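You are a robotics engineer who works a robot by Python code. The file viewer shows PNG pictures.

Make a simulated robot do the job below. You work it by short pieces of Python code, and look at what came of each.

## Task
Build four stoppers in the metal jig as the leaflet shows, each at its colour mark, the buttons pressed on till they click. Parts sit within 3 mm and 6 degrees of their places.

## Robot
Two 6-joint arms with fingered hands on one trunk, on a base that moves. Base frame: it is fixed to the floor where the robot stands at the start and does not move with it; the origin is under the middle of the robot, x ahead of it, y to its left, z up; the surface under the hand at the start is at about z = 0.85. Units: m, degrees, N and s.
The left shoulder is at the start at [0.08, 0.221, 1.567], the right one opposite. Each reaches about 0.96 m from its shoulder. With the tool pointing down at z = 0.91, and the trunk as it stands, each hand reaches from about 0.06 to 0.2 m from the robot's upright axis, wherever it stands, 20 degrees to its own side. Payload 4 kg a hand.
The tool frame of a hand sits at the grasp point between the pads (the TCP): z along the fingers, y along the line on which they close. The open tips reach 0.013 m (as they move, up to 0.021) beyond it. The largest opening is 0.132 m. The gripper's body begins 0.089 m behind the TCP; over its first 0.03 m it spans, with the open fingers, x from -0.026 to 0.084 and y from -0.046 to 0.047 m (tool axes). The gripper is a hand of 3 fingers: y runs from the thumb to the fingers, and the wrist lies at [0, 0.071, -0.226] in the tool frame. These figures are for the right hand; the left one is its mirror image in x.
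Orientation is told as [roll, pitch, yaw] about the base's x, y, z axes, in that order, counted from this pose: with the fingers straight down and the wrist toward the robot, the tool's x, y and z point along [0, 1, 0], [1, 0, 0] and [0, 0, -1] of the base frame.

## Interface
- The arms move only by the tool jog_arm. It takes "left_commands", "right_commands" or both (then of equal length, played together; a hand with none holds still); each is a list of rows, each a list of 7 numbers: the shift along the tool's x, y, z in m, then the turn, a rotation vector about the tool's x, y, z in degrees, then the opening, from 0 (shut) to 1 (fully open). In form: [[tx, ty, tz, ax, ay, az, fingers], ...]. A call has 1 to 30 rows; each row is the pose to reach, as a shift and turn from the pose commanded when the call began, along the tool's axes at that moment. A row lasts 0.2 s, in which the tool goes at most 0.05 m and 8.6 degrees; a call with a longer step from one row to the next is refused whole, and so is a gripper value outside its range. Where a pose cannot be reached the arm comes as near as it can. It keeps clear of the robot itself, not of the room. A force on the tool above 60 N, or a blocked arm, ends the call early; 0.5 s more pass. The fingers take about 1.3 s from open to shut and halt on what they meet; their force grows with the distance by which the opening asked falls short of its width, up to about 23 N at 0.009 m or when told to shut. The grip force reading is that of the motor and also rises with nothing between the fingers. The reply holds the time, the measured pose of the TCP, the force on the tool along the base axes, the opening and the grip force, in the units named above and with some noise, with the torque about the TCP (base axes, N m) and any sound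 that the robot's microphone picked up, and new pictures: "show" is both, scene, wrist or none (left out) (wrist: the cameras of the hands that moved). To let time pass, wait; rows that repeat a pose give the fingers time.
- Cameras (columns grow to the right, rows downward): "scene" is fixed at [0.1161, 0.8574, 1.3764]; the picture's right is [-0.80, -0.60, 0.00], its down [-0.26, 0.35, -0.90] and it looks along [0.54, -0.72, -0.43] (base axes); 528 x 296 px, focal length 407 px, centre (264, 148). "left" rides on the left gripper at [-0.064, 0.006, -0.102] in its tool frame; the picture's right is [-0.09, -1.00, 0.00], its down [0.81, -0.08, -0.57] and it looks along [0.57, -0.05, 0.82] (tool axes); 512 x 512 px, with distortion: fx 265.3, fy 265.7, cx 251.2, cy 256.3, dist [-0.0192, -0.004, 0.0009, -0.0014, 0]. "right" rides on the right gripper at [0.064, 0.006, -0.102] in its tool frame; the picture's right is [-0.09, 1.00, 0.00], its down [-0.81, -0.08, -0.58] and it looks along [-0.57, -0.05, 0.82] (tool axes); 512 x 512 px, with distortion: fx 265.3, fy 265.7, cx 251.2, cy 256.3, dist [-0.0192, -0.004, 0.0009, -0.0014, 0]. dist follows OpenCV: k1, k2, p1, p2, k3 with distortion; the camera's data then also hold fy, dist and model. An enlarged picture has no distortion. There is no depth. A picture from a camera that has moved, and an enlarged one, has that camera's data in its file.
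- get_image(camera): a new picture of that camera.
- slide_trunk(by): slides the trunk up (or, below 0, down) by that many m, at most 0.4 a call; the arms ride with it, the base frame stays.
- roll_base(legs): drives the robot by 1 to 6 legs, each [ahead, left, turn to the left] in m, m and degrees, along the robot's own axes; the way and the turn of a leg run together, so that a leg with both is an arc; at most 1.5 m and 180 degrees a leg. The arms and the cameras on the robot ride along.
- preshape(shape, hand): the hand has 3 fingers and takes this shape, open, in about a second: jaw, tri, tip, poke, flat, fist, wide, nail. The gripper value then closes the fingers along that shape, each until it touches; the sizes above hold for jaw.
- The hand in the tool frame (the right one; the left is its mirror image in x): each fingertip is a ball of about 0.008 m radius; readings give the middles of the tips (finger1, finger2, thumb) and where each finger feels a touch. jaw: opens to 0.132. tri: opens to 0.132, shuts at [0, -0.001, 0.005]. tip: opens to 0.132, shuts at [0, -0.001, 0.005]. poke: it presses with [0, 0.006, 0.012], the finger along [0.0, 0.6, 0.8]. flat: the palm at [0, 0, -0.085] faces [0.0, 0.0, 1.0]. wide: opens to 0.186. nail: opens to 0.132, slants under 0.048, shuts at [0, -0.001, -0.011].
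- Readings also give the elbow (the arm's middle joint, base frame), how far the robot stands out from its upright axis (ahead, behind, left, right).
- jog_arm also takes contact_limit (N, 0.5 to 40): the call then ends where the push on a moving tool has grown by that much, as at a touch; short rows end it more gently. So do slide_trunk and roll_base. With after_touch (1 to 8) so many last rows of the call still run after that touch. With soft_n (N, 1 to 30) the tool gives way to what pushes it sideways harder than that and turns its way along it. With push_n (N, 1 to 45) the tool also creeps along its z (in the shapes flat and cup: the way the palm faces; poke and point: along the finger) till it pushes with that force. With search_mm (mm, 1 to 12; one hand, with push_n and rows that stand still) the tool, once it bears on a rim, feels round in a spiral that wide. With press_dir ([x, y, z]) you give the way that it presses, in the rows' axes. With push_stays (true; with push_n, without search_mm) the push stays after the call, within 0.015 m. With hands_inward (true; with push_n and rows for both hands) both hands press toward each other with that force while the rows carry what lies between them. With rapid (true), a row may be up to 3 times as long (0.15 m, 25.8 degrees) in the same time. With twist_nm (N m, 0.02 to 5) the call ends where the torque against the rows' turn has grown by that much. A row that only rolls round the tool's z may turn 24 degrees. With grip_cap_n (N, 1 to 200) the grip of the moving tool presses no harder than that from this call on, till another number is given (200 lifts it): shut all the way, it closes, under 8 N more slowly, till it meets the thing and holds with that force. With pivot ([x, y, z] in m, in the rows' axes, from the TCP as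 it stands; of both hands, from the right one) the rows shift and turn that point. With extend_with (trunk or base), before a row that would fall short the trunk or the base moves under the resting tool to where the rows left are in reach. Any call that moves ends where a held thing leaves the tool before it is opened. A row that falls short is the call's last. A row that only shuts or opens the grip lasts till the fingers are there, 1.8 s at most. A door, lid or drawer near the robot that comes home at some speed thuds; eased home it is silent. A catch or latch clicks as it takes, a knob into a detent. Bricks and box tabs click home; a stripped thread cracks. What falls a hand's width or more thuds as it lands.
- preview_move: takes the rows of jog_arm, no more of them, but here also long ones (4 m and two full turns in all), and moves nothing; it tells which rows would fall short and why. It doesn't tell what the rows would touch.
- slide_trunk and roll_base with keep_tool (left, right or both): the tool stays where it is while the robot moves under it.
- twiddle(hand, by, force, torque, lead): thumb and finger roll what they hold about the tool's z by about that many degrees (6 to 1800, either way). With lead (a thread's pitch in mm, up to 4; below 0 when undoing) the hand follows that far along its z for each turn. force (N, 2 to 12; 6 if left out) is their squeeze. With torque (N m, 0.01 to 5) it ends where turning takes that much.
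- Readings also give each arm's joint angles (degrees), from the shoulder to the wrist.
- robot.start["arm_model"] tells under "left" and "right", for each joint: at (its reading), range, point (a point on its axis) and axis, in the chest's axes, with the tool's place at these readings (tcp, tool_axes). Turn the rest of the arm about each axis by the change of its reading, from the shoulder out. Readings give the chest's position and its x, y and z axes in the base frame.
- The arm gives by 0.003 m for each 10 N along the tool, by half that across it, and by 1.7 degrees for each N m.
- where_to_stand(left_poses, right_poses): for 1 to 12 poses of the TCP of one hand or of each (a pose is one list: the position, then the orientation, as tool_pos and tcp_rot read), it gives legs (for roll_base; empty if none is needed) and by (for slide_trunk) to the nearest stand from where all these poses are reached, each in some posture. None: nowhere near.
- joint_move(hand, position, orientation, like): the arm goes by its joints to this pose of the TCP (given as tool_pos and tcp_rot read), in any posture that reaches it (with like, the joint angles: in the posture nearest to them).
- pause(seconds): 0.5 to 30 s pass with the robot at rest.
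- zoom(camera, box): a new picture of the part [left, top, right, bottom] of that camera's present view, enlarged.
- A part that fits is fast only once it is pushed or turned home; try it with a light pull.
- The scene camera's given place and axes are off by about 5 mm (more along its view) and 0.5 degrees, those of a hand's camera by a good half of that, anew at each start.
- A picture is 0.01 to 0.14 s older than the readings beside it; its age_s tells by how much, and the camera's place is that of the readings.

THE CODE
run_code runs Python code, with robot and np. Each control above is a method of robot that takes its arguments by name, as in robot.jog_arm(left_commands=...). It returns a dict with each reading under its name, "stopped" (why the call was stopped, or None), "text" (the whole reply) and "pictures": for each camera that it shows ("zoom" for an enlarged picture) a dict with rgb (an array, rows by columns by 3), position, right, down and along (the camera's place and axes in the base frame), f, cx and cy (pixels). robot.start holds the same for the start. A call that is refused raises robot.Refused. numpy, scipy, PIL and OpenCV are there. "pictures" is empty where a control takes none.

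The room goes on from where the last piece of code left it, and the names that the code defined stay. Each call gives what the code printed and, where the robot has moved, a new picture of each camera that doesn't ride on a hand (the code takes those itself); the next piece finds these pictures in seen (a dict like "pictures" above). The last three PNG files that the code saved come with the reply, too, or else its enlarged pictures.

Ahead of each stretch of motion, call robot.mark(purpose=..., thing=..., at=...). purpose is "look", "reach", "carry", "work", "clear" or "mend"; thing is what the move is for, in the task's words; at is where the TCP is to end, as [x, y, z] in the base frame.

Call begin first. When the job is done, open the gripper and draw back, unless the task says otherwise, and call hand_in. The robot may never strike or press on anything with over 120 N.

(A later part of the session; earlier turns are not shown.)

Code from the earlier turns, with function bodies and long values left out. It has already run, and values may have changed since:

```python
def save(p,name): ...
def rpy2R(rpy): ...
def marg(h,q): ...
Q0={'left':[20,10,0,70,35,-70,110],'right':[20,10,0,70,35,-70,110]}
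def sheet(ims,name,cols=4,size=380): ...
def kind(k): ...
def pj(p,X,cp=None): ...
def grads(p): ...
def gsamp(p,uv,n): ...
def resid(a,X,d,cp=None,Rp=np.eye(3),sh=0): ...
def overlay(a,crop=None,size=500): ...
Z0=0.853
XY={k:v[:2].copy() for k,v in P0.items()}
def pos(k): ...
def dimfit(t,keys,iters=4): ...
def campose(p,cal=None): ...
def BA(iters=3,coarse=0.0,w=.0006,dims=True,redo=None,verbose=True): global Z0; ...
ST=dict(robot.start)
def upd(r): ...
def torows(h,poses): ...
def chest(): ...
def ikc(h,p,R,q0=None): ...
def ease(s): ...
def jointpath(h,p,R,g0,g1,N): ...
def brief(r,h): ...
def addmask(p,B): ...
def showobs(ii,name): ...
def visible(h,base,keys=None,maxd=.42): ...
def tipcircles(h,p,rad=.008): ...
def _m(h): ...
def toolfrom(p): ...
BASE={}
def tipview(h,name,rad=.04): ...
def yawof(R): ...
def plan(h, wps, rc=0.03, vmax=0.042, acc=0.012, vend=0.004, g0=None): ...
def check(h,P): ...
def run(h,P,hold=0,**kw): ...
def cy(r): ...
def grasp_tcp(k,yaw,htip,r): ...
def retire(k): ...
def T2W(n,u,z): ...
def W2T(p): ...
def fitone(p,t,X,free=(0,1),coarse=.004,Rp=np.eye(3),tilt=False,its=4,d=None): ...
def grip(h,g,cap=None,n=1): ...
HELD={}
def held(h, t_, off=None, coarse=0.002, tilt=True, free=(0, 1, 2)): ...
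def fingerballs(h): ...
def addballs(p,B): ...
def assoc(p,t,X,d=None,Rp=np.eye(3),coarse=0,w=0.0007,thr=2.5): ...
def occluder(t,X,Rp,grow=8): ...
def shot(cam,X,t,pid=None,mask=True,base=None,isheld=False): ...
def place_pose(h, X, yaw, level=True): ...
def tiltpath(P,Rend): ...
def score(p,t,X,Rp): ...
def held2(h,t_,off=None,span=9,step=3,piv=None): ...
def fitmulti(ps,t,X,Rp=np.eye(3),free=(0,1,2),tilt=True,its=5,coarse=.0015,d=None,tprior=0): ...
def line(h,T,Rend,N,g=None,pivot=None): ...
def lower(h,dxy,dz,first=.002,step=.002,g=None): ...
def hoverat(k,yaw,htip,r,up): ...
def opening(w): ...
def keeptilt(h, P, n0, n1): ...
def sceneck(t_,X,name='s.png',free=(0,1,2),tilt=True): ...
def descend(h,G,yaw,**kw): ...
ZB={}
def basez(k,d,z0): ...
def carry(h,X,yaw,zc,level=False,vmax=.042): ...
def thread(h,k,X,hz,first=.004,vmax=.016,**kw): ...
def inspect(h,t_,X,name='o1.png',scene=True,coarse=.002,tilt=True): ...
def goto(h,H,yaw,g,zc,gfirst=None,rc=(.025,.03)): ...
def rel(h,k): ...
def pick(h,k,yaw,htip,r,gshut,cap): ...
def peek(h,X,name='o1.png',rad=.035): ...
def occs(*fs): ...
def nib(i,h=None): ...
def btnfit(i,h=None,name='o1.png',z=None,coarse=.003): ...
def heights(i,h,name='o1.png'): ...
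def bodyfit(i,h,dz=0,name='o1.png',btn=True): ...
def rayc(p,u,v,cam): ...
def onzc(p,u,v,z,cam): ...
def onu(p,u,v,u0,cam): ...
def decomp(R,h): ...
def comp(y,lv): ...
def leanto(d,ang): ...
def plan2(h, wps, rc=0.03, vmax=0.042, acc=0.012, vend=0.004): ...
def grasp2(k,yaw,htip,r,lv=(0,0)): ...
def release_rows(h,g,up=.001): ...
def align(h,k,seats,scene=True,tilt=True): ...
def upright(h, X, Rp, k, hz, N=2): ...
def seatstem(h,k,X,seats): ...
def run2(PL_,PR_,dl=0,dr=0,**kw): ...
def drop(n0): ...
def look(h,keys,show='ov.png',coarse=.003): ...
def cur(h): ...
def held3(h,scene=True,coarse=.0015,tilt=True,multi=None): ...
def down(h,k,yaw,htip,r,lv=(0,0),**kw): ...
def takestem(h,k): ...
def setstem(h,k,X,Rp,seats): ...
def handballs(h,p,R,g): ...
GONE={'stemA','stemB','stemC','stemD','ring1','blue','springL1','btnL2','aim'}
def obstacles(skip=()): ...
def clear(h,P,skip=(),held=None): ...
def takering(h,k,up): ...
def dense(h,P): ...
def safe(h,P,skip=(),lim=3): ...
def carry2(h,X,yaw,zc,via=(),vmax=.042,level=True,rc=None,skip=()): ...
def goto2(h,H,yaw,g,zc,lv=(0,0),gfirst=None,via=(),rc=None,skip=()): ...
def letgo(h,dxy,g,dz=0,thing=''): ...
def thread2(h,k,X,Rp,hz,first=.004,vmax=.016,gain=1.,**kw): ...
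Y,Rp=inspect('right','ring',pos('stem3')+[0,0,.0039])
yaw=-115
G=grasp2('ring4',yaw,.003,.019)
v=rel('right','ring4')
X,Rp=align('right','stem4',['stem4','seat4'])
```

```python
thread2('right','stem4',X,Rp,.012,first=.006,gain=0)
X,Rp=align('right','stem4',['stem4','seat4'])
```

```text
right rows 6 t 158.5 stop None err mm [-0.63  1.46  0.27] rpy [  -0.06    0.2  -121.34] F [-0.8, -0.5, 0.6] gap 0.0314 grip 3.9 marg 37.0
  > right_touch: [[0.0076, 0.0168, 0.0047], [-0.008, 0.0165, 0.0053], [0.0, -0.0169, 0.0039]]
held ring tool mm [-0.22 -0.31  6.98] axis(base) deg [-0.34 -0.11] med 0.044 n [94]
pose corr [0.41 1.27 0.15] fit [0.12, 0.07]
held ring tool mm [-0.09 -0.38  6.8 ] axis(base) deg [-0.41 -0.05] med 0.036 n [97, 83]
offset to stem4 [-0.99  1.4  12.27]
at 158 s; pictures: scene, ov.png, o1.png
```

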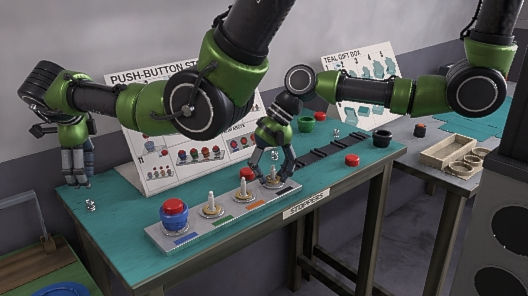

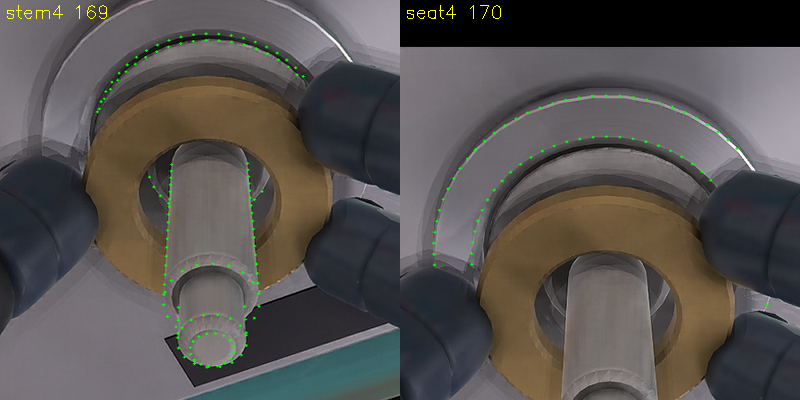

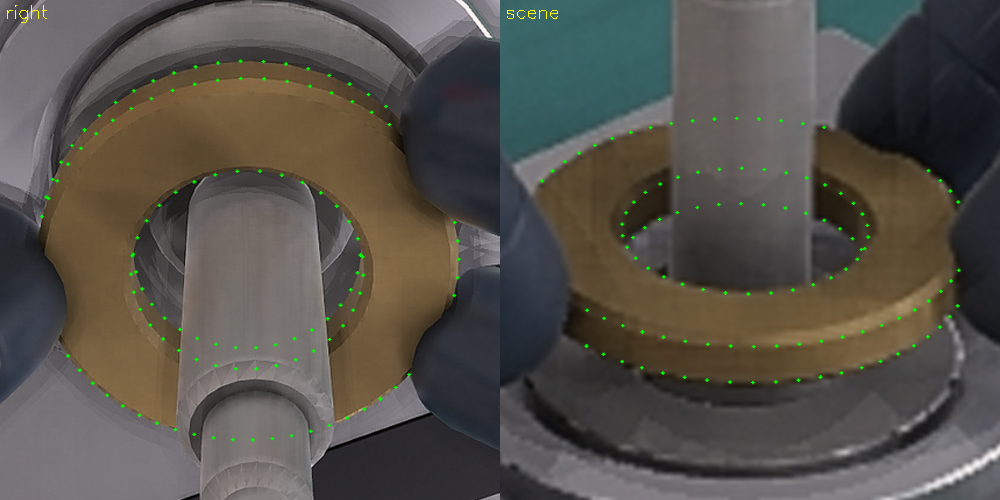

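```python
letgo('right',[.001,-.0014],.355,thing='fourth ring')
look('right',['seat4'],show=None);retire('stem4')
Y,Rp=inspect('right','ring',pos('stem4')+[0,0,.0039]);ZB['ringS4']=.0039;XY['ringS4']=Y[:2].copy()
def survey(h,X,ys,g,skip,zs=(0,.06)):
    for y in ys:
        R=rpy2R([0,0,y-12]);o_=[ikc(h,X+[0,0,z],R,Q0[h]) for z in zs]
        print('  ',y,[(int(marg(h,q)[0]),marg(h,q)[1]) if e==0 else 'x%.3f'%e for q,e in o_],clear(h,[(X+[0,0,z],R,g) for z in zs],skip))
for k,ys in(('green',(-90,-110,-130,-150)),('orange',(-120,-135,-150,-165,-180)),('black',(-110,-130,-150,-170))):
    print(k,W2T(pos(k)));survey('right',pos(k)+[0,0,.036],ys,.55,[k])
for i,ys in((2,(-35,-45,-55,-120)),(3,(-40,-50,-120,-130)),(4,(-50,-60,-120,-130,-140))):
    print(i);survey('right',pos('stem%d'%i)+[0,0,.045],ys,.52,['stem%d'%i,'ringS%d'%i],(0,.075))
```

```text
right rows 3 t 159.9 stop None err mm [-1.33  0.73  0.36] rpy [  -0.01    0.25 -121.34] F [0.5, -1.2, 0.8] gap 0.0462 grip 0.0 marg 40.9
pose corr [ 0.2  -0.21 -0.14] fit [0.08]
inspect ring off mm [-0.18 -0.18  0.07] tilt [-0.3  0.9] med 0.068
green [ 0.7505 -0.0394  0.8499]
   -90 [(23, 6), (14, 6)] {'btnR2': 36, 'orange': 61, 'springR2': 62}
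   -110 [(33, 6), (25, 6)] {'orange': 42, 'btnR2': 45, 'springR2': 47}
   -130 [(44, 6), (36, 6)] {'orange': 26, 'springR2': 34, 'btnR2': 60}
   -150 [(44, 7), (39, 7)] {'orange': 18, 'springR2': 32, 'btnR2': 76}
orange [0.8497 0.0118 0.8499]
   -120 ['x0.008', (39, 4)] {'green': 24, 'leaflet': 54, 'btnR2': 89}
   -135 [(25, 4), (47, 4)] {'green': 18, 'leaflet': 54, 'btnR2': 91}
   -150 [(34, 4), (36, 7)] {'green': 19, 'leaflet': 54, 'btnR2': 98}
   -165 [(22, 7), (17, 7)] {'green': 17, 'leaflet': 54, 'btnR2': 108}
   -180 ['x0.020', 'x0.024'] {'green': 21, 'leaflet': 54, 'btnR2': 121}
black [ 0.5266 -0.1298  0.8499]
   -110 [(11, 6), (3, 6)] {'btnR1': 87, 'springR2': 99, 'green': 170}
   -130 [(23, 6), (16, 6)] {'springR2': 82, 'btnR1': 102, 'green': 155}
   -150 [(36, 6), (28, 6)] {'springR2': 73, 'btnR1': 120, 'green': 147}
   -170 [(43, 4), (33, 4)] {'springR2': 73, 'btnR1': 131, 'green': 148}
2
   -35 [(22, 6), (12, 6)] {'body1': 34, 'btn1': 45, 'ringS3': 45}
   -45 [(27, 6), (17, 6)] {'body1': 25, 'btn1': 35, 'stem3': 37}
   -55 [(32, 6), (22, 6)] {'body1': 16, 'btn1': 25, 'stem3': 29}
   -120 [(5, 7), (3, 7)] {'body1': 12, 'btn1': 22, 'stem3': 25}
3
   -40 [(15, 6), (6, 6)] {'stem4': 43, 'ringS4': 44, 'ringS2': 51}
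   -50 [(21, 6), (11, 6)] {'stem4': 34, 'ringS4': 39, 'stem2': 44}
   -120 [(14, 7), (10, 7)] {'stem4': 27, 'stem2': 35, 'ringS4': 36}
   -130 [(0, 7), 'x0.006'] {'stem4': 34, 'ringS4': 39, 'stem2': 44}
4
   -50 [(13, 6), (3, 6)] {'btnL1': 44, 'stem3': 46, 'ringS3': 47}
   -60 [(18, 6), (9, 6)] {'stem3': 37, 'ringS3': 42, 'btnL1': 50}
   -120 [(25, 7), (21, 7)] {'stem3': 37, 'ringS3': 42, 'btnL1': 50}
   -130 [(12, 7), (9, 7)] {'btnL1': 45, 'stem3': 46, 'ringS3': 47}
   -140 ['x0.007', 'x0.013'] {'btnL1': 40, 'ringS3': 53, 'stem3': 53}
at 160 s; pictures: scene, o1.png
```

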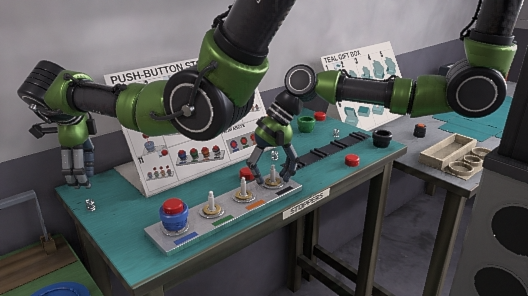

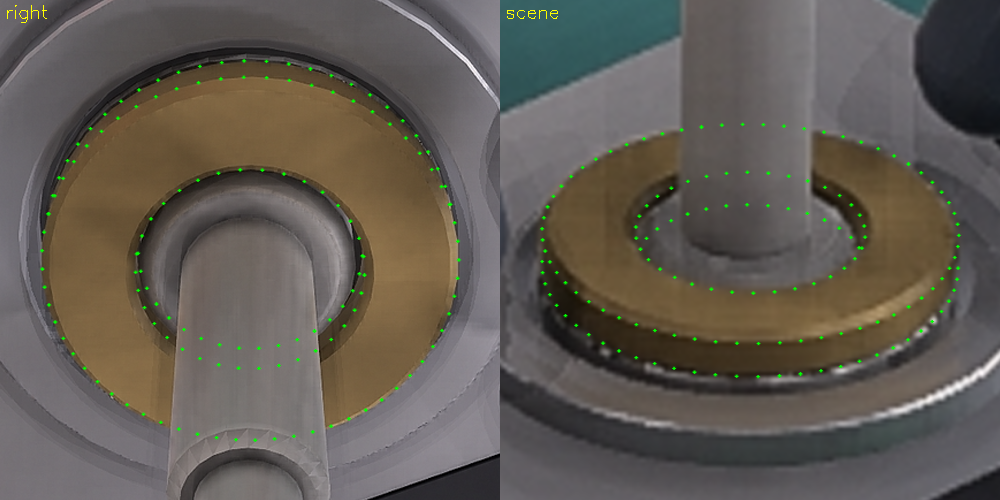

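```python
yaw=-114;G=grasp2('green',yaw,.0315,.029)
robot.mark(purpose='reach',thing='green body',at=G.tolist())
goto2('right',G+[0,0,.032],yaw,opening(.074),Z0+.10,skip=['stem4','ringS4'],rc=[.015,.03])
look('right',['green','btnR2','orange'],coarse=.005);rel('right','green');save(BASE['right'],'r.png')
```

```text
clearance {'green': 20, 'stem3': 31, 'ringS3': 32}
right rows 15 t 163.4 stop None err mm [ 2.17 -1.29 -1.95] rpy [  -0.3     0.33 -113.7 ] F [-0.8, -0.6, 0.6] gap 0.0734 grip 0.0 marg 20.4
pose corr [0.07 1.56 0.33] fit [0.03, 0.07, 0.06]
green in tool mm [-0.44  0.78 66.92]
at 163 s; pictures: scene, ov.png, r.png
```

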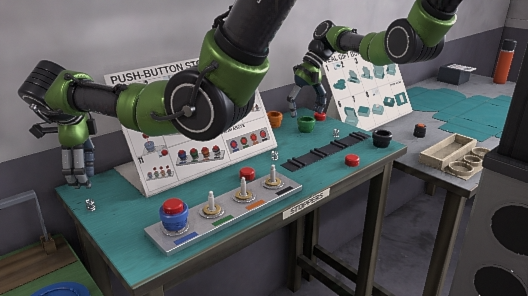

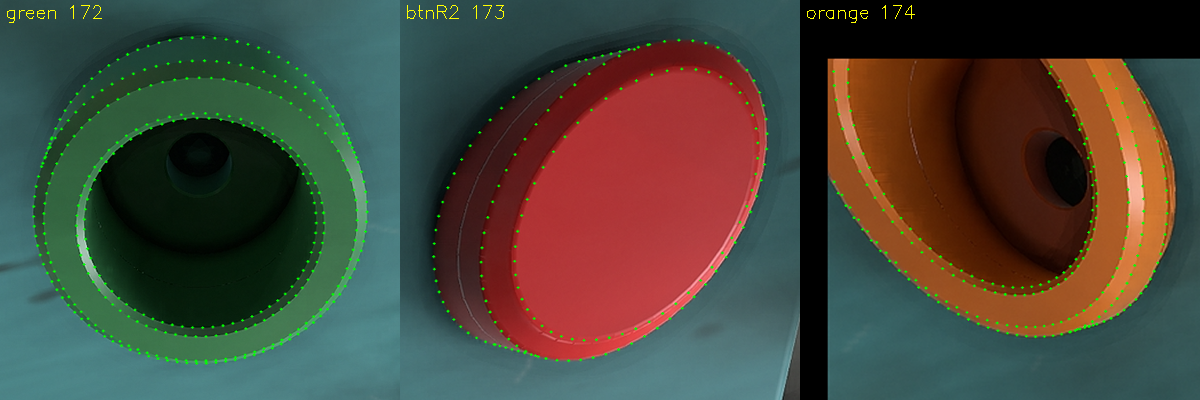

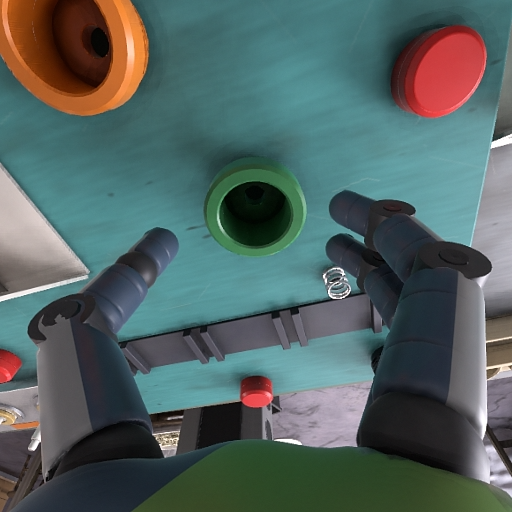

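```python
def pick2(h,k,yaw,htip,r,gshut,cap,tilt=True):
    G=grasp2(k,yaw,htip,r);t,R=cur(h)
    P=plan2(h,[(np.r_[G[:2],(G[2]+t[2])/2],None,None,None),(G,yaw,None,[0,0])],rc=.005,vmax=.014,vend=.002,acc=.008)
    safe(h,P,[k]);P.append((P[-1][0],P[-1][1],gshut));run(h,P,grip_cap_n=cap)
    t,R=cur(h);HELD[h]=(kind(k),R.T@(pos(k)-t),R.T);print(ST[h+'_fingertips'])
    X,Rp,ims=held3(h,coarse=.003,tilt=tilt);sheet(ims,'o2.png',1,500);retire(k);GONE.add(k)
pick2('right','green',yaw,.0315,.029,.3,8)
assert .047<ST['right_finger_gap']<.057
robot.mark(purpose='carry',thing='green body',at=(pos('stem2')+[0,0,.045]).tolist())
carry2('right',pos('stem2')+[0,0,.060],-64,Z0+.122,level=False)
X,Rp=align('right','stem2',['seat2','ringS2'])
```

```text
clearance {'btnR2': 40, 'orange': 50, 'springR2': 53}
right rows 5 t 165.6 stop None err mm [-1.3  -1.18 -0.62] rpy [   0.15   -0.1  -114.05] F [-0.7, 0.5, -0.1] gap 0.0515 grip 8.1 marg 25.4
  > right_touch: [[0.0087, 0.0292, 0.0049], [-0.0098, 0.0278, 0.0048], [0.0016, -0.0278, 0.0049]]
[[0.0118, 0.0346, 0.0049], [-0.0113, 0.0342, 0.005], [-0.0008, -0.0339, 0.0042]]
held body tool mm [-0.17 -0.1  35.42] axis(base) deg [-0.15 -0.63] med 0.047 n [329]
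clearance {'stem2': 21, 'stem3': 21, 'body1': 36}
right rows 19 t 169.9 stop None err mm [ 3.1  -0.93 -0.91] rpy [ -0.34  -0.08 -64.16] F [-0.2, -1.0, -0.2] gap 0.0511 grip 8.1 marg 14.4
  > right_touch: [[0.0091, 0.029, 0.0049], [-0.0103, 0.0282, 0.0053], [0.0012, -0.0274, 0.0035]]
held body tool mm [-0.11 -0.52 35.45] axis(base) deg [ 1.17 -0.42] med 0.043 n [302]
pose corr [-1.    0.19 -0.07] fit [0.05, 0.07]
held body tool mm [ 0.06 -0.6  35.3 ] axis(base) deg [ 1.13 -0.55] med 0.05 n [307, 176]
offset to stem2 [ 3.45  0.88 58.94]
at 170 s; pictures: scene, o2.png, ov.png, o1.png
```

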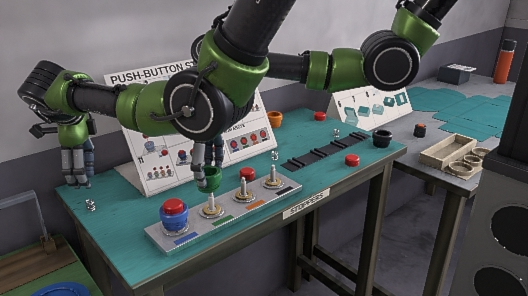

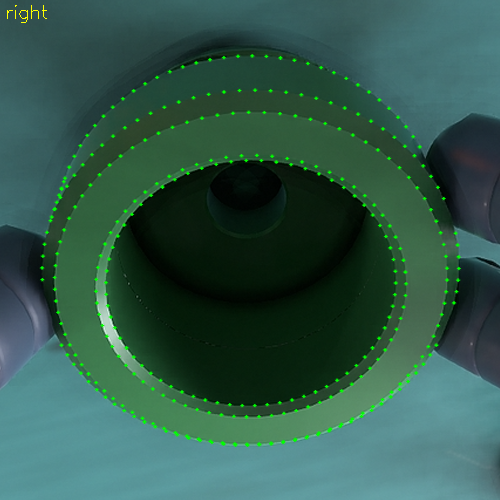

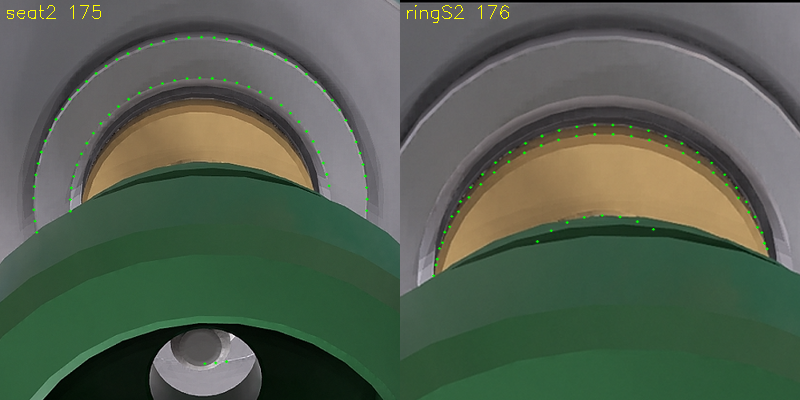

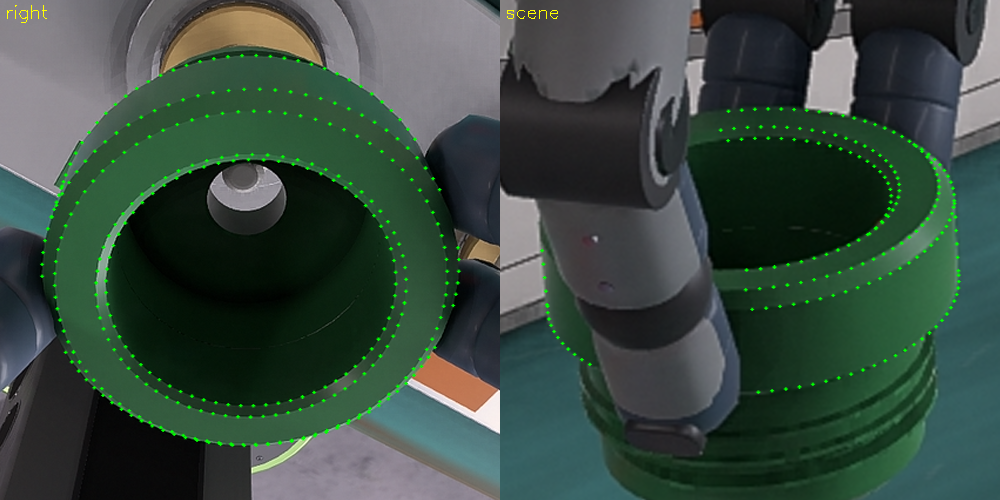

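```python
def setbody(h,i,X,Rp,lm):
    k='stem%d'%i
    if np.linalg.norm((X-pos(k))[:2])>.002:
        thread2(h,k,X,Rp,.047,first=.004,vmax=.008);X,Rp=align(h,k,lm)
        assert np.linalg.norm((X-pos(k))[:2])<.0028
    thread2(h,k,X,Rp,.0072,first=.003,vmax=.006,contact_limit=4)
    X,Rp=align(h,k,lm[:1]+['seat%d'%j for j in(i-1,i+1) if 1<=j<=4][:0]);return X,Rp
X,Rp=setbody('right',2,X,Rp,['seat2','ringS2'])
```

```text
right rows 3 t 171.1 stop None err mm [1.32 0.68 1.09] rpy [  0.59  -0.92 -64.02] F [0.3, 0.0, 0.2] gap 0.0511 grip 8.4 marg 25.2
  > right_touch: [[0.0096, 0.0296, 0.0051], [-0.0095, 0.0282, 0.0048], [0.0009, -0.027, 0.004]]
held body tool mm [-0.12 -0.56 35.49] axis(base) deg [ 0.01 -0.07] med 0.042 n [317]
pose corr [-0.62  0.27  0.84] fit [0.05, 0.06]
held body tool mm [-0.06 -0.54 35.38] axis(base) deg [-0.04 -0.07] med 0.043 n [320, 178]
offset to stem2 [ 0.72  0.44 47.32]
right rows 8 t 173.2 stop None err mm [-1.37  0.32  0.91] rpy [  0.66  -1.02 -64.04] F [0.4, -0.3, 1.7] gap 0.0511 grip 7.9 marg 26.9
  > right_touch: [[0.0092, 0.0292, 0.0056], [-0.0104, 0.0286, 0.0047], [0.0009, -0.0271, 0.0035]]
held body tool mm [-0.17 -0.33 35.25] axis(base) deg [-0.08  0.18] med 0.047 n [298]
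pose corr [-0.36 -0.43 -0.18] fit [0.05]
held body tool mm [-0.01 -0.38 35.12] axis(base) deg [-0.1   0.05] med 0.048 n [299, 168]
offset to stem2 [-0.23  0.48  8.66]
at 173 s; pictures: scene, ov.png, o1.png
```

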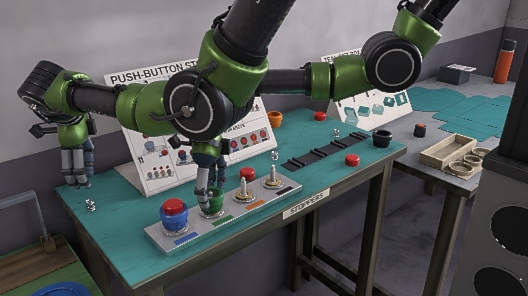

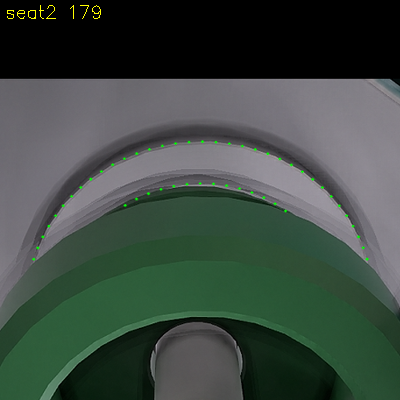

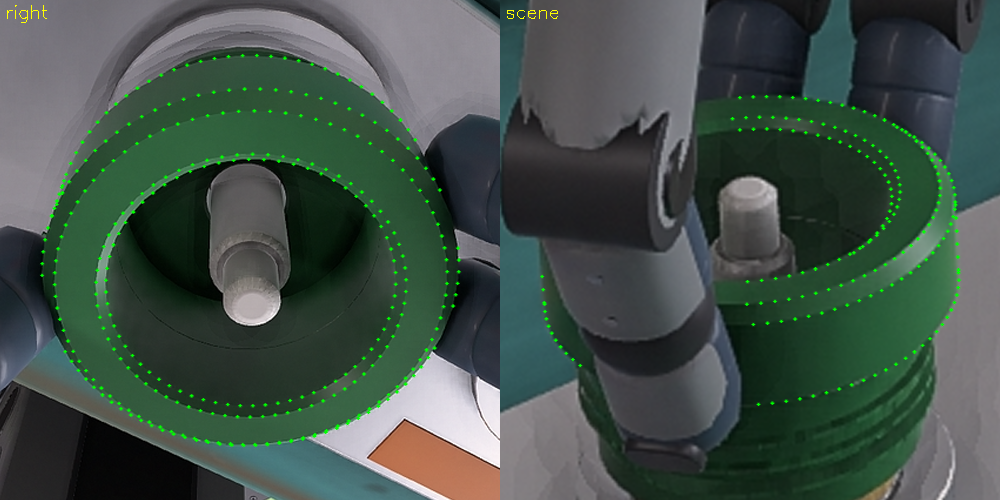

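```python
def dropbody(h,i,X,thing):
    ZB['body%d'%i]=.0086;XY['body%d'%i]=X[:2].copy();t,R=cur(h)
    robot.mark(purpose='clear',thing=thing,at=(t+[0,0,.04]).tolist());grip(h,opening(.070));HELD[h]=None
dropbody('right',2,X,'green body')
yaw=-156;G=grasp2('orange',yaw,.0315,.029)
robot.mark(purpose='reach',thing='orange body',at=G.tolist())
goto2('right',G+[0,0,.032],yaw,opening(.074),Z0+.104,skip=['body2'],via=[(T2W(.68,.04,Z0+.104),-135,None,[0,0])],rc=[.015,.12,.03])
look('right',['orange'],coarse=.005);rel('right','orange');save(BASE['right'],'r.png')
Y,Rp=bodyfit(2,None,btn=False)
```

```text
right t 174.3 stop None F [-0.6, 0.4, -0.6] gap 0.0689 grip 0.0 tips [[0.0124, 0.042, 0.0051], [-0.0126, 0.0416, 0.0053], [-0.0003, -0.0442, 0.0034]]
clearance {'body1': 19, 'orange': 20, 'stem2': 25}
right rows 20 t 178.9 stop None err mm [-1.87 -1.73  0.97] rpy [   0.06    0.04 -155.85] F [0.2, -0.6, 0.5] gap 0.0734 grip 0.0 marg 25.6
pose corr [-0.03  0.38  0.08] fit [0.03]
orange in tool mm [-0.16 -2.01 69.41]
body 2 from seat mm [-0.21  0.71  8.6 ] tilt [-0.1  0. ] med 0.059
at 179 s; pictures: scene, ov.png, r.png, o1.png
```

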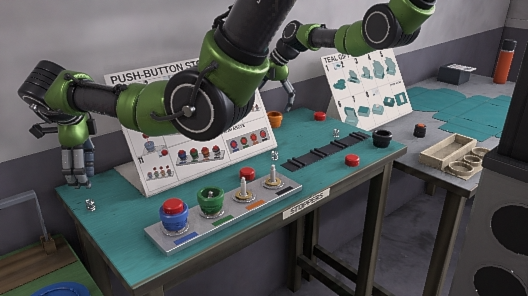

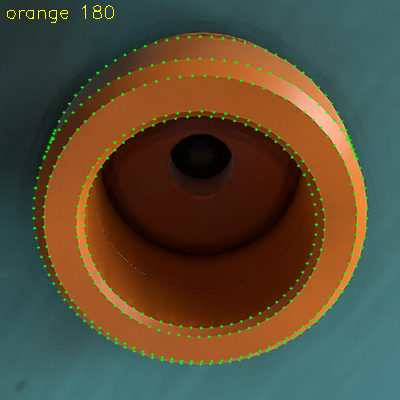

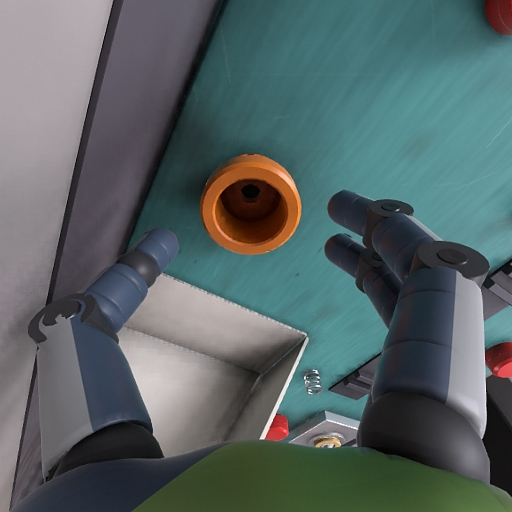

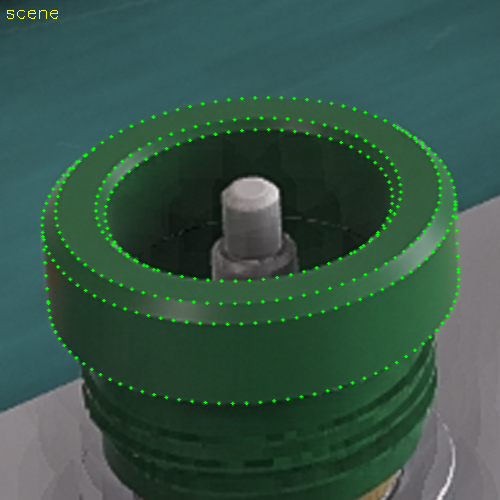

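```python
XY['body2']=Y[:2].copy()
survey('right',pos('stem3')+[0,0,.045],(-50,-118,-122),.53,['stem3','ringS3'],(0,.075))
pick2('right','orange',yaw,.0315,.029,.3,8)
assert .047<ST['right_finger_gap']<.057
robot.mark(purpose='carry',thing='orange body',at=(pos('stem3')+[0,0,.045]).tolist())
carry2('right',pos('stem3')+[0,0,.060],-133,Z0+.122,level=False,via=[(T2W(.68,.04,Z0+.122),-143,None,None)],rc=[.03,.1,.02])
X,Rp=align('right','stem3',['seat3','ringS3'])
```

```text
-50 [(21, 6), (11, 6)] {'body2': 21, 'stem4': 34, 'ringS4': 39}
   -118 [(16, 7), (13, 7)] {'body2': 11, 'stem4': 25, 'stem2': 33}
   -122 [(11, 7), (8, 7)] {'body2': 14, 'stem4': 28, 'ringS4': 36}
clearance {'leaflet': 56, 'btnR2': 94, 'springR2': 139}
right rows 5 t 181.8 stop None err mm [-0.27  0.47  1.13] rpy [   0.18    0.11 -156.24] F [-0.3, -0.6, 0.1] gap 0.0515 grip 8.3 marg 31.4
  > right_touch: [[0.0088, 0.0273, 0.0044], [-0.0097, 0.0266, 0.0051], [0.0006, -0.0277, 0.0044]]
[[0.0119, 0.0332, 0.0045], [-0.0123, 0.0332, 0.0047], [0.0007, -0.0347, 0.0037]]
held body tool mm [-0.45 -0.61 35.51] axis(base) deg [ 0.04 -0.05] med 0.048 n [339]
clearance {'stem3': 21, 'stem4': 21, 'body2': 37}
right rows 18 t 186.7 stop None err mm [ 1.07 -1.05 -1.16] rpy [   0.02   -0.1  -132.9 ] F [-0.4, 0.0, -0.3] gap 0.0515 grip 8.5 marg 10.5
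  > right_touch: [[0.0085, 0.0287, 0.0057], [-0.0102, 0.0271, 0.0052], [0.0016, -0.0282, 0.0041]]
held body tool mm [-0.45 -0.68 35.61] axis(base) deg [ 0.41 -0.05] med 0.049 n [320]
pose corr [ 1.17 -0.29  0.05] fit [0.03, 0.14]
held body tool mm [-0.18 -0.61 35.36] axis(base) deg [0.29 0.11] med 0.046 n [322, 271]
offset to stem3 [ 0.65 -2.48 58.67]
at 187 s; pictures: scene, o2.png, ov.png, o1.png
```

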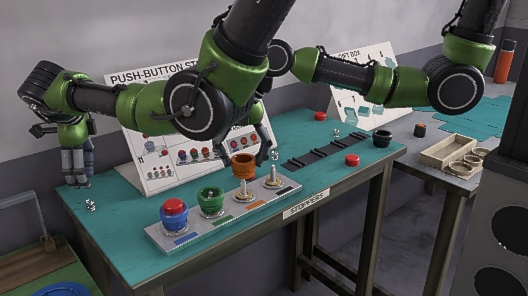

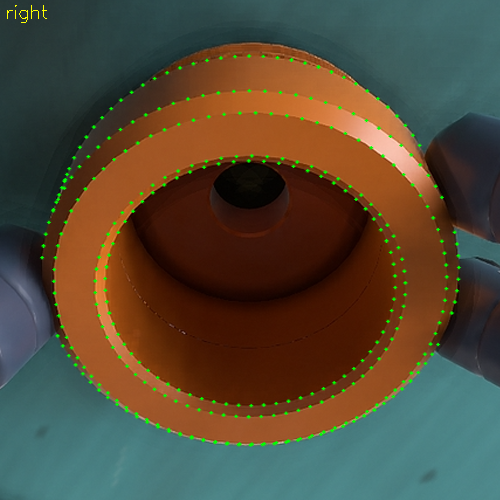

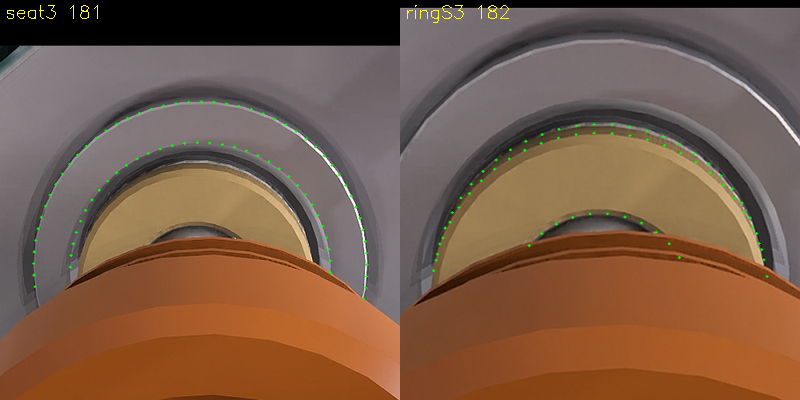

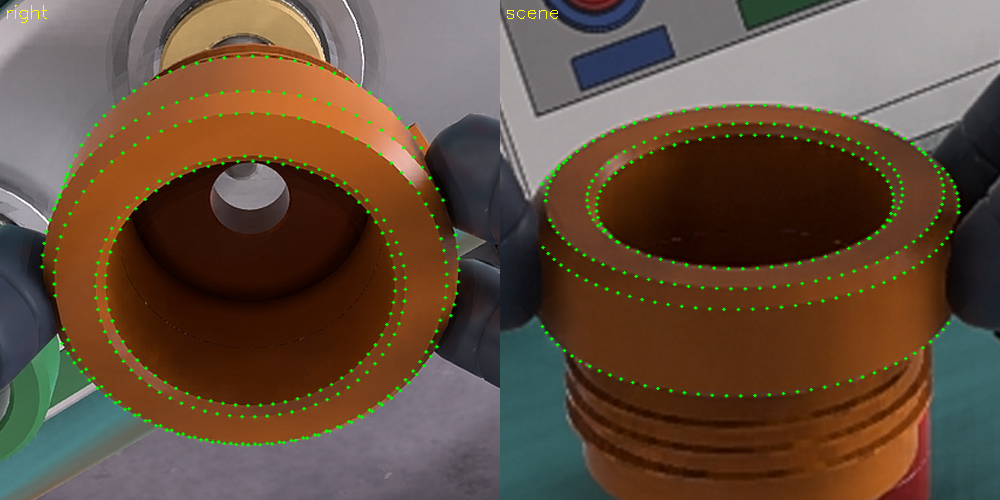

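```python
X,Rp=setbody('right',3,X,Rp,['seat3','body2'])
```

```text
right rows 3 t 187.7 stop None err mm [-1.4   0.6   1.18] rpy [   0.07   -0.06 -132.94] F [0.4, 0.4, 0.0] gap 0.0515 grip 8.0 marg 11.2
  > right_touch: [[0.0091, 0.0278, 0.0048], [-0.0102, 0.027, 0.0051], [0.0007, -0.028, 0.0037]]
held body tool mm [-0.45 -0.68 35.6 ] axis(base) deg [ 0.32 -0.07] med 0.044 n [307]
pose corr [-0.27 -0.97 -0.25] fit [0.05, 0.04]
held body tool mm [-0.17 -0.65 35.38] axis(base) deg [0.27 0.12] med 0.051 n [314, 265]
offset to stem3 [-0.13  0.7  47.94]
right rows 8 t 189.8 stop None err mm [-0.63 -0.26  2.59] rpy [   0.15    0.24 -132.95] F [-0.4, 0.6, 1.3] gap 0.0515 grip 7.8 marg 11.6
  > right_touch: [[0.0083, 0.0281, 0.0055], [-0.0092, 0.0271, 0.0058], [0.0, -0.028, 0.0045]]
held body tool mm [-0.37 -0.6  35.37] axis(base) deg [ 0.07 -0.06] med 0.045 n [322]
pose corr [-0.63 -1.57  0.39] fit [0.05]
held body tool mm [-0.32 -0.61 35.35] axis(base) deg [ 0.03 -0.04] med 0.033 n [321, 282]
offset to stem3 [-0.12 -0.14  8.82]
at 190 s; pictures: scene, ov.png, o1.png
```

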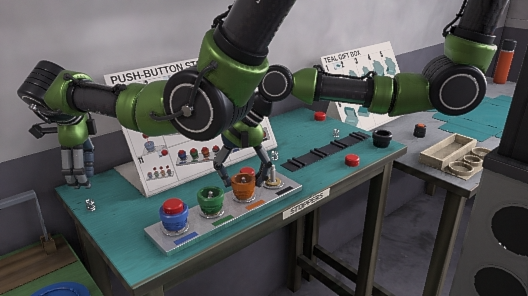

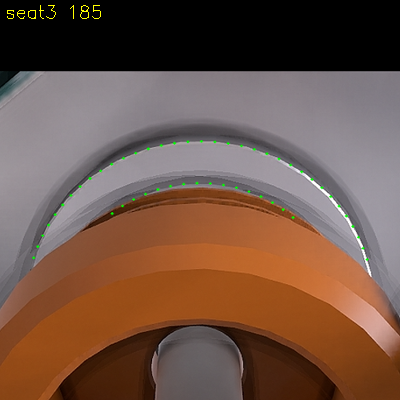

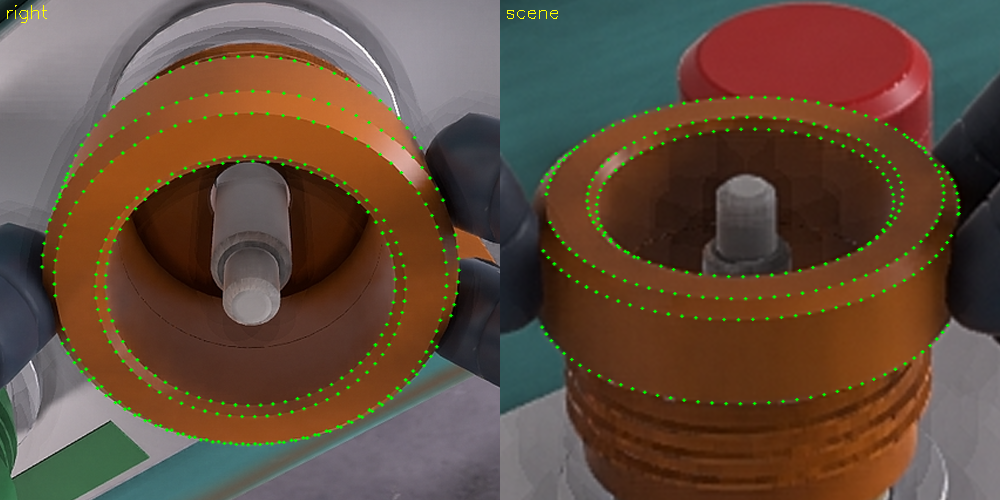

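```python
dropbody('right',3,X,'orange body')
yaw=-142;G=grasp2('black',yaw,.0315,.029)
robot.mark(purpose='reach',thing='black body',at=G.tolist())
goto2('right',G+[0,0,.032],yaw,opening(.074),Z0+.102,skip=['body3'],rc=[.015,.03])
look('right',['black'],coarse=.005);rel('right','black');save(BASE['right'],'r.png')
Y,Rp=bodyfit(3,None,btn=False);XY['body3']=Y[:2].copy()
```

```text
right t 191.0 stop None F [-0.1, 0.2, 0.9] gap 0.0689 grip 0.1 tips [[0.012, 0.0416, 0.0043], [-0.012, 0.0431, 0.0052], [-0.0003, -0.0435, 0.0038]]
clearance {'body2': 16, 'black': 20, 'stem4': 25}
right rows 17 t 195.1 stop None err mm [-0.43 -0.16 -2.78] rpy [  -0.2    -0.01 -142.03] F [0.4, -0.1, 0.6] gap 0.0718 grip 0.1 marg 12.0
pose corr [-0.53  0.11 -0.82] fit [0.04]
black in tool mm [ 0.66  0.21 67.04]
body 3 from seat mm [0.25 0.41 8.6 ] tilt [-0.1  0. ] med 0.082
at 195 s; pictures: scene, ov.png, r.png, o1.png
```

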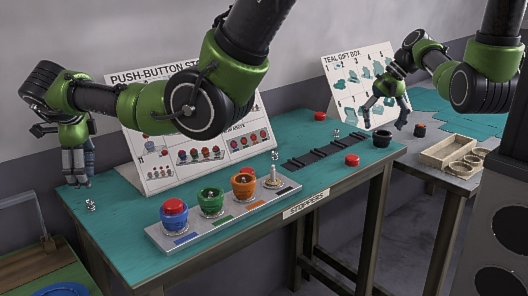

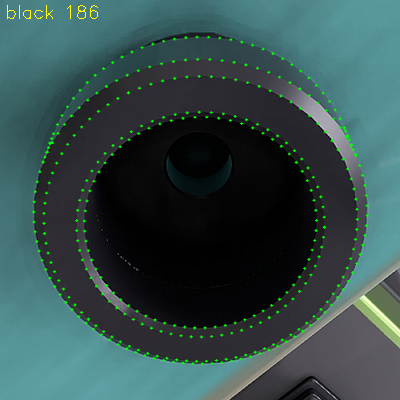

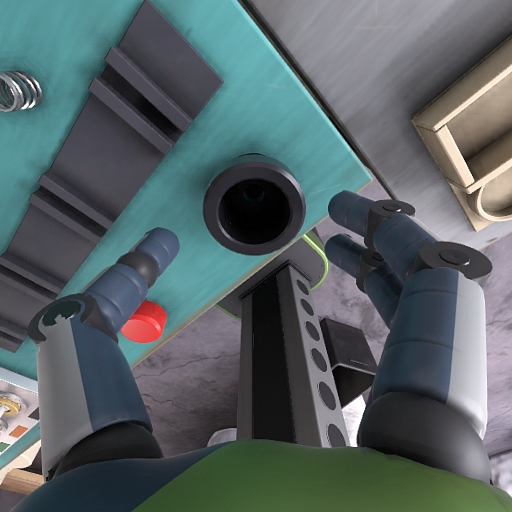

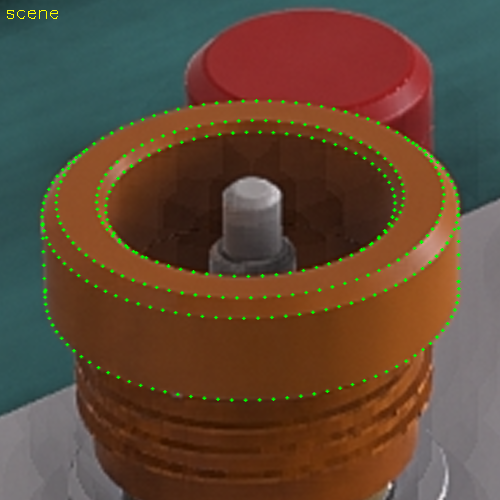

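```python
pick2('right','black',yaw,.0315,.029,.3,8)
assert .047<ST['right_finger_gap']<.057
robot.mark(purpose='carry',thing='black body',at=(pos('stem4')+[0,0,.045]).tolist())
carry2('right',pos('stem4')+[0,0,.060],-137,Z0+.12,level=False)
X,Rp=align('right','stem4',['seat4','body3'])
```

```text
clearance {'springR2': 82, 'btnR1': 101, 'gift': 182}
right rows 5 t 198.1 stop None err mm [-0.17  0.15  0.6 ] rpy [  -0.18    0.   -142.01] F [0.4, -0.2, 0.1] gap 0.0501 grip 8.0 marg 20.7
  > right_touch: [[0.009, 0.0272, 0.0045], [-0.0095, 0.0277, 0.0041], [-0.0001, -0.0268, 0.0047]]
[[0.0121, 0.0334, 0.0051], [-0.012, 0.0324, 0.0047], [0.0001, -0.0341, 0.0044]]
held body tool mm [ 0.52 -0.42 36.01] axis(base) deg [-0.11 -0.29] med 0.04 n [304]
clearance {'stem4': 21, 'body3': 38, 'ringS4': 52}
right rows 16 t 201.9 stop None err mm [ 1.98  2.78 -1.88] rpy [   0.39   -0.05 -137.2 ] F [0.0, 0.0, -0.5] gap 0.0501 grip 8.2 marg 15.4
  > right_touch: [[0.0091, 0.0279, 0.0055], [-0.0092, 0.0262, 0.0056], [0.0001, -0.0274, 0.0035]]
held body tool mm [ 0.45 -0.56 36.16] axis(base) deg [-0.24 -0.24] med 0.047 n [293]
pose corr [ 1.77  0.36 -0.5 ] fit [0.03, 0.04]
held body tool mm [ 0.9  -0.41 35.7 ] axis(base) deg [-0.4   0.08] med 0.064 n [290, 256]
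offset to stem4 [ 0.49  1.15 58.56]
at 202 s; pictures: scene, o2.png, ov.png, o1.png
```

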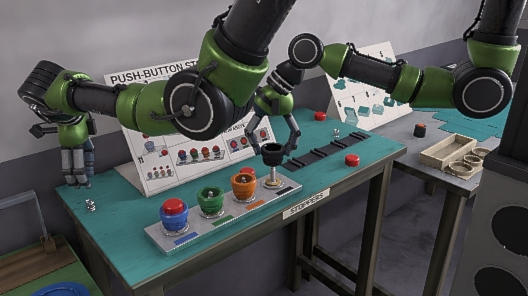

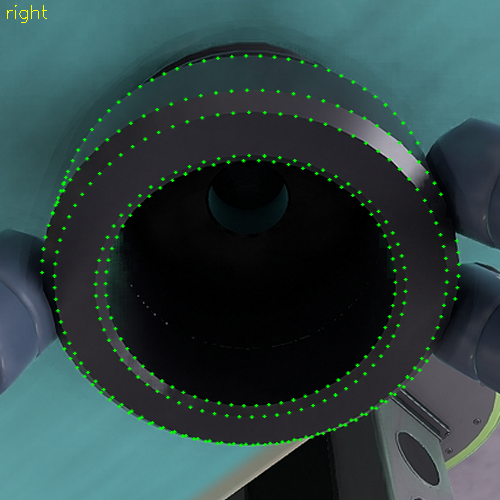

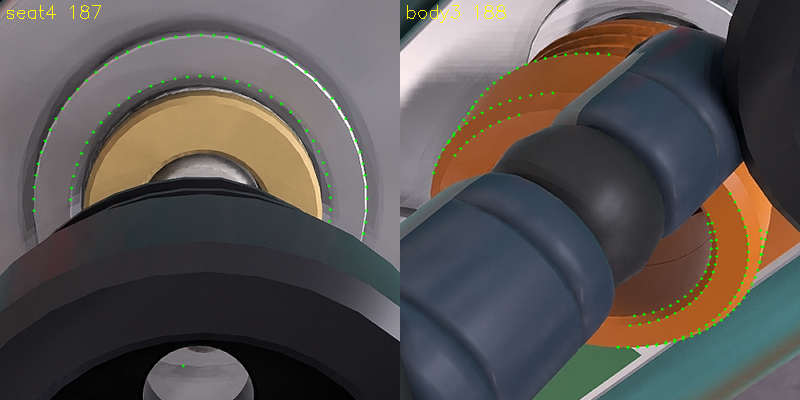

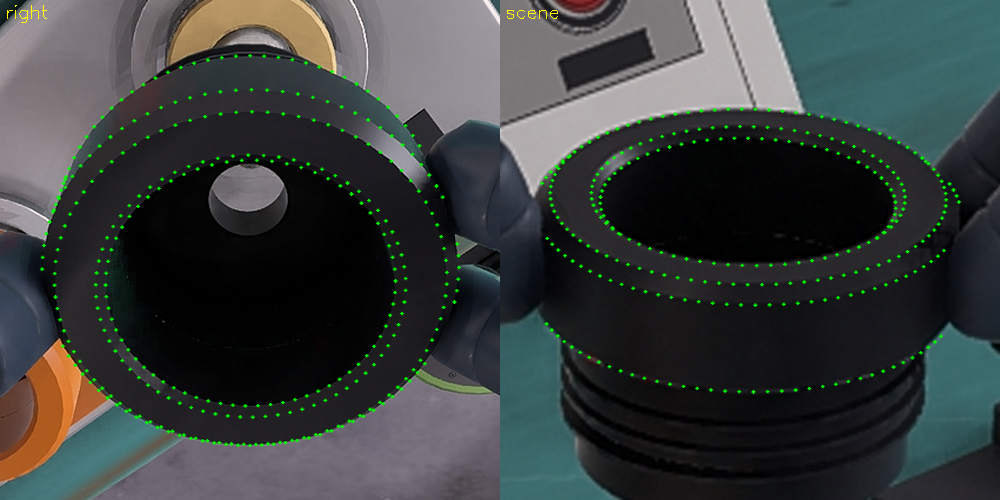

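```python
X,Rp=setbody('right',4,X,Rp,['seat4','body3'])
hh=HELD['right'];HELD['right']=None;ZB['body4']=.0086;XY['body4']=X[:2].copy()
for h,k,ys,g,z in(('right','springR1',(-50,-70,-90,-110,-125,-140,-150),.23,.021),('right','springR2',(-110,-130,-150),.23,.021),('left','btnL1',(60,90,110,125,135),.4,.019),('right','btnL1',(-50,-90,-110,-125,-135),.4,.019),('right','btnR1',(-100,-120,-140),.4,.019),('right','btnR2',(-90,-110,-130,-150,-170,-185),.4,.019)):
    print(h,k,W2T(pos(k)));survey(h,pos(k)+[0,0,z],ys,g,[k],(0,.04,.08))
HELD['right']=hh
```

```text
right rows 9 t 204.3 stop None err mm [-1.63 -0.46  2.48] rpy [  -0.16   -0.14 -137.2 ] F [0.4, -0.1, 1.2] gap 0.0501 grip 7.8 marg 16.8
  > right_touch: [[0.0087, 0.0276, 0.0048], [-0.0097, 0.0283, 0.0054], [-0.0002, -0.0272, 0.0037]]
held body tool mm [ 0.79 -0.33 35.86] axis(base) deg [ 0.01 -0.04] med 0.047 n [272]
pose corr [ 0.22 -0.49 -0.48] fit [0.05]
held body tool mm [ 0.77 -0.38 35.85] axis(base) deg [ 0.04 -0.12] med 0.046 n [266, 228]
offset to stem4 [-0.53 -0.15  9.2 ]
right springR1 [0.6722 0.17   0.8496]
   -50 [(12, 6), (6, 6), (0, 6)] {'leaflet': 16, 'btnL1': 63, 'body4': 69}
   -70 [(21, 6), (16, 6), (11, 6)] {'leaflet': 25, 'btnL1': 57, 'body4': 76}
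   -90 [(33, 6), (27, 6), (22, 6)] {'leaflet': 26, 'btnL1': 58, 'body4': 90}
   -110 [(45, 6), (39, 6), (34, 6)] {'leaflet': 31, 'btnL1': 67, 'body4': 107}
   -125 [(46, 7), (42, 7), (38, 7)] {'leaflet': 27, 'btnL1': 76, 'body4': 115}
   -140 [(27, 7), (24, 7), (22, 7)] {'leaflet': 20, 'btnL1': 86, 'body4': 109}
   -150 [(13, 7), (11, 7), (10, 7)] {'leaflet': 16, 'btnL1': 93, 'body4': 103}
right springR2 [ 0.6601 -0.0814  0.8496]
   -110 [(25, 6), (20, 6), (15, 6)] {'btnR2': 100, 'gift': 117, 'leaflet': 149}
   -130 [(37, 6), (32, 6), (27, 6)] {'btnR2': 102, 'gift': 106, 'btnR1': 146}
   -150 [(50, 6), (44, 6), (38, 6)] {'btnR2': 98, 'gift': 106, 'btnR1': 133}
left btnL1 [0.6432 0.2936 0.8496]
   60 [(20, 6), (14, 6), (9, 6)] {'body4': 29, 'stem4': 40, 'ringS4': 40}
   90 [(37, 6), (32, 6), (27, 6)] {'body3': 37, 'body4': 50, 'leaflet': 50}
   110 [(49, 6), (44, 6), (38, 6)] {'body3': 23, 'body4': 37, 'ringS3': 40}
   125 [(37, 7), (33, 7), (30, 7)] {'body3': 20, 'body4': 27, 'stem4': 37}
   135 [(24, 7), (21, 7), (19, 7)] {'body4': 18, 'body3': 21, 'stem4': 29}
right btnL1 [0.6432 0.2936 0.8496]
   -50 [(21, 6), (15, 6), (10, 6)] {'body3': 22, 'body4': 35, 'leaflet': 36}
   -90 [(43, 6), (38, 6), (32, 6)] {'body4': 39, 'stem4': 49, 'ringS4': 49}
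   -110 [(46, 7), (42, 7), (39, 7)] {'body4': 26, 'stem4': 36, 'ringS4': 36}
   -125 [(28, 7), (25, 7), (22, 7)] {'body4': 12, 'ringS4': 24, 'stem4': 24}
   -135 [(14, 7), (12, 7), (10, 7)] {'body4': 3, 'stem4': 17, 'ringS4': 17}
right btnR1 [0.512  0.0302 0.8496]
   -100 [(22, 6), (17, 6), (12, 6)] {'springR2': 135, 'springR1': 158, 'body4': 160}
   -120 [(36, 6), (31, 6), (26, 6)] {'springR2': 130, 'springR1': 147, 'body4': 164}
   -140 [(40, 4), (33, 4), (26, 4)] {'springR2': 134, 'springR1': 143, 'leaflet': 171}
right btnR2 [ 0.7873 -0.1483  0.8496]
   -90 ['x0.037', 'x0.015', (21, 6)] {'gift': -1, 'springR2': 111, 'leaflet': 194}
   -110 ['x0.020', (24, 4), (27, 6)] {'gift': 18, 'springR2': 124, 'leaflet': 197}
   -130 [(20, 4), (40, 4), (36, 6)] {'gift': 18, 'springR2': 111, 'leaflet': 208}
   -150 [(37, 4), (50, 4), (46, 6)] {'gift': 5, 'springR2': 95, 'leaflet': 215}
   -170 [(38, 7), (33, 7), (29, 7)] {'gift': -1, 'springR2': 82, 'leaflet': 215}
   -185 [(14, 7), (12, 7), (10, 7)] {'gift': 2, 'springR2': 76, 'leaflet': 215}
at 204 s; pictures: scene, ov.png, o1.png
```

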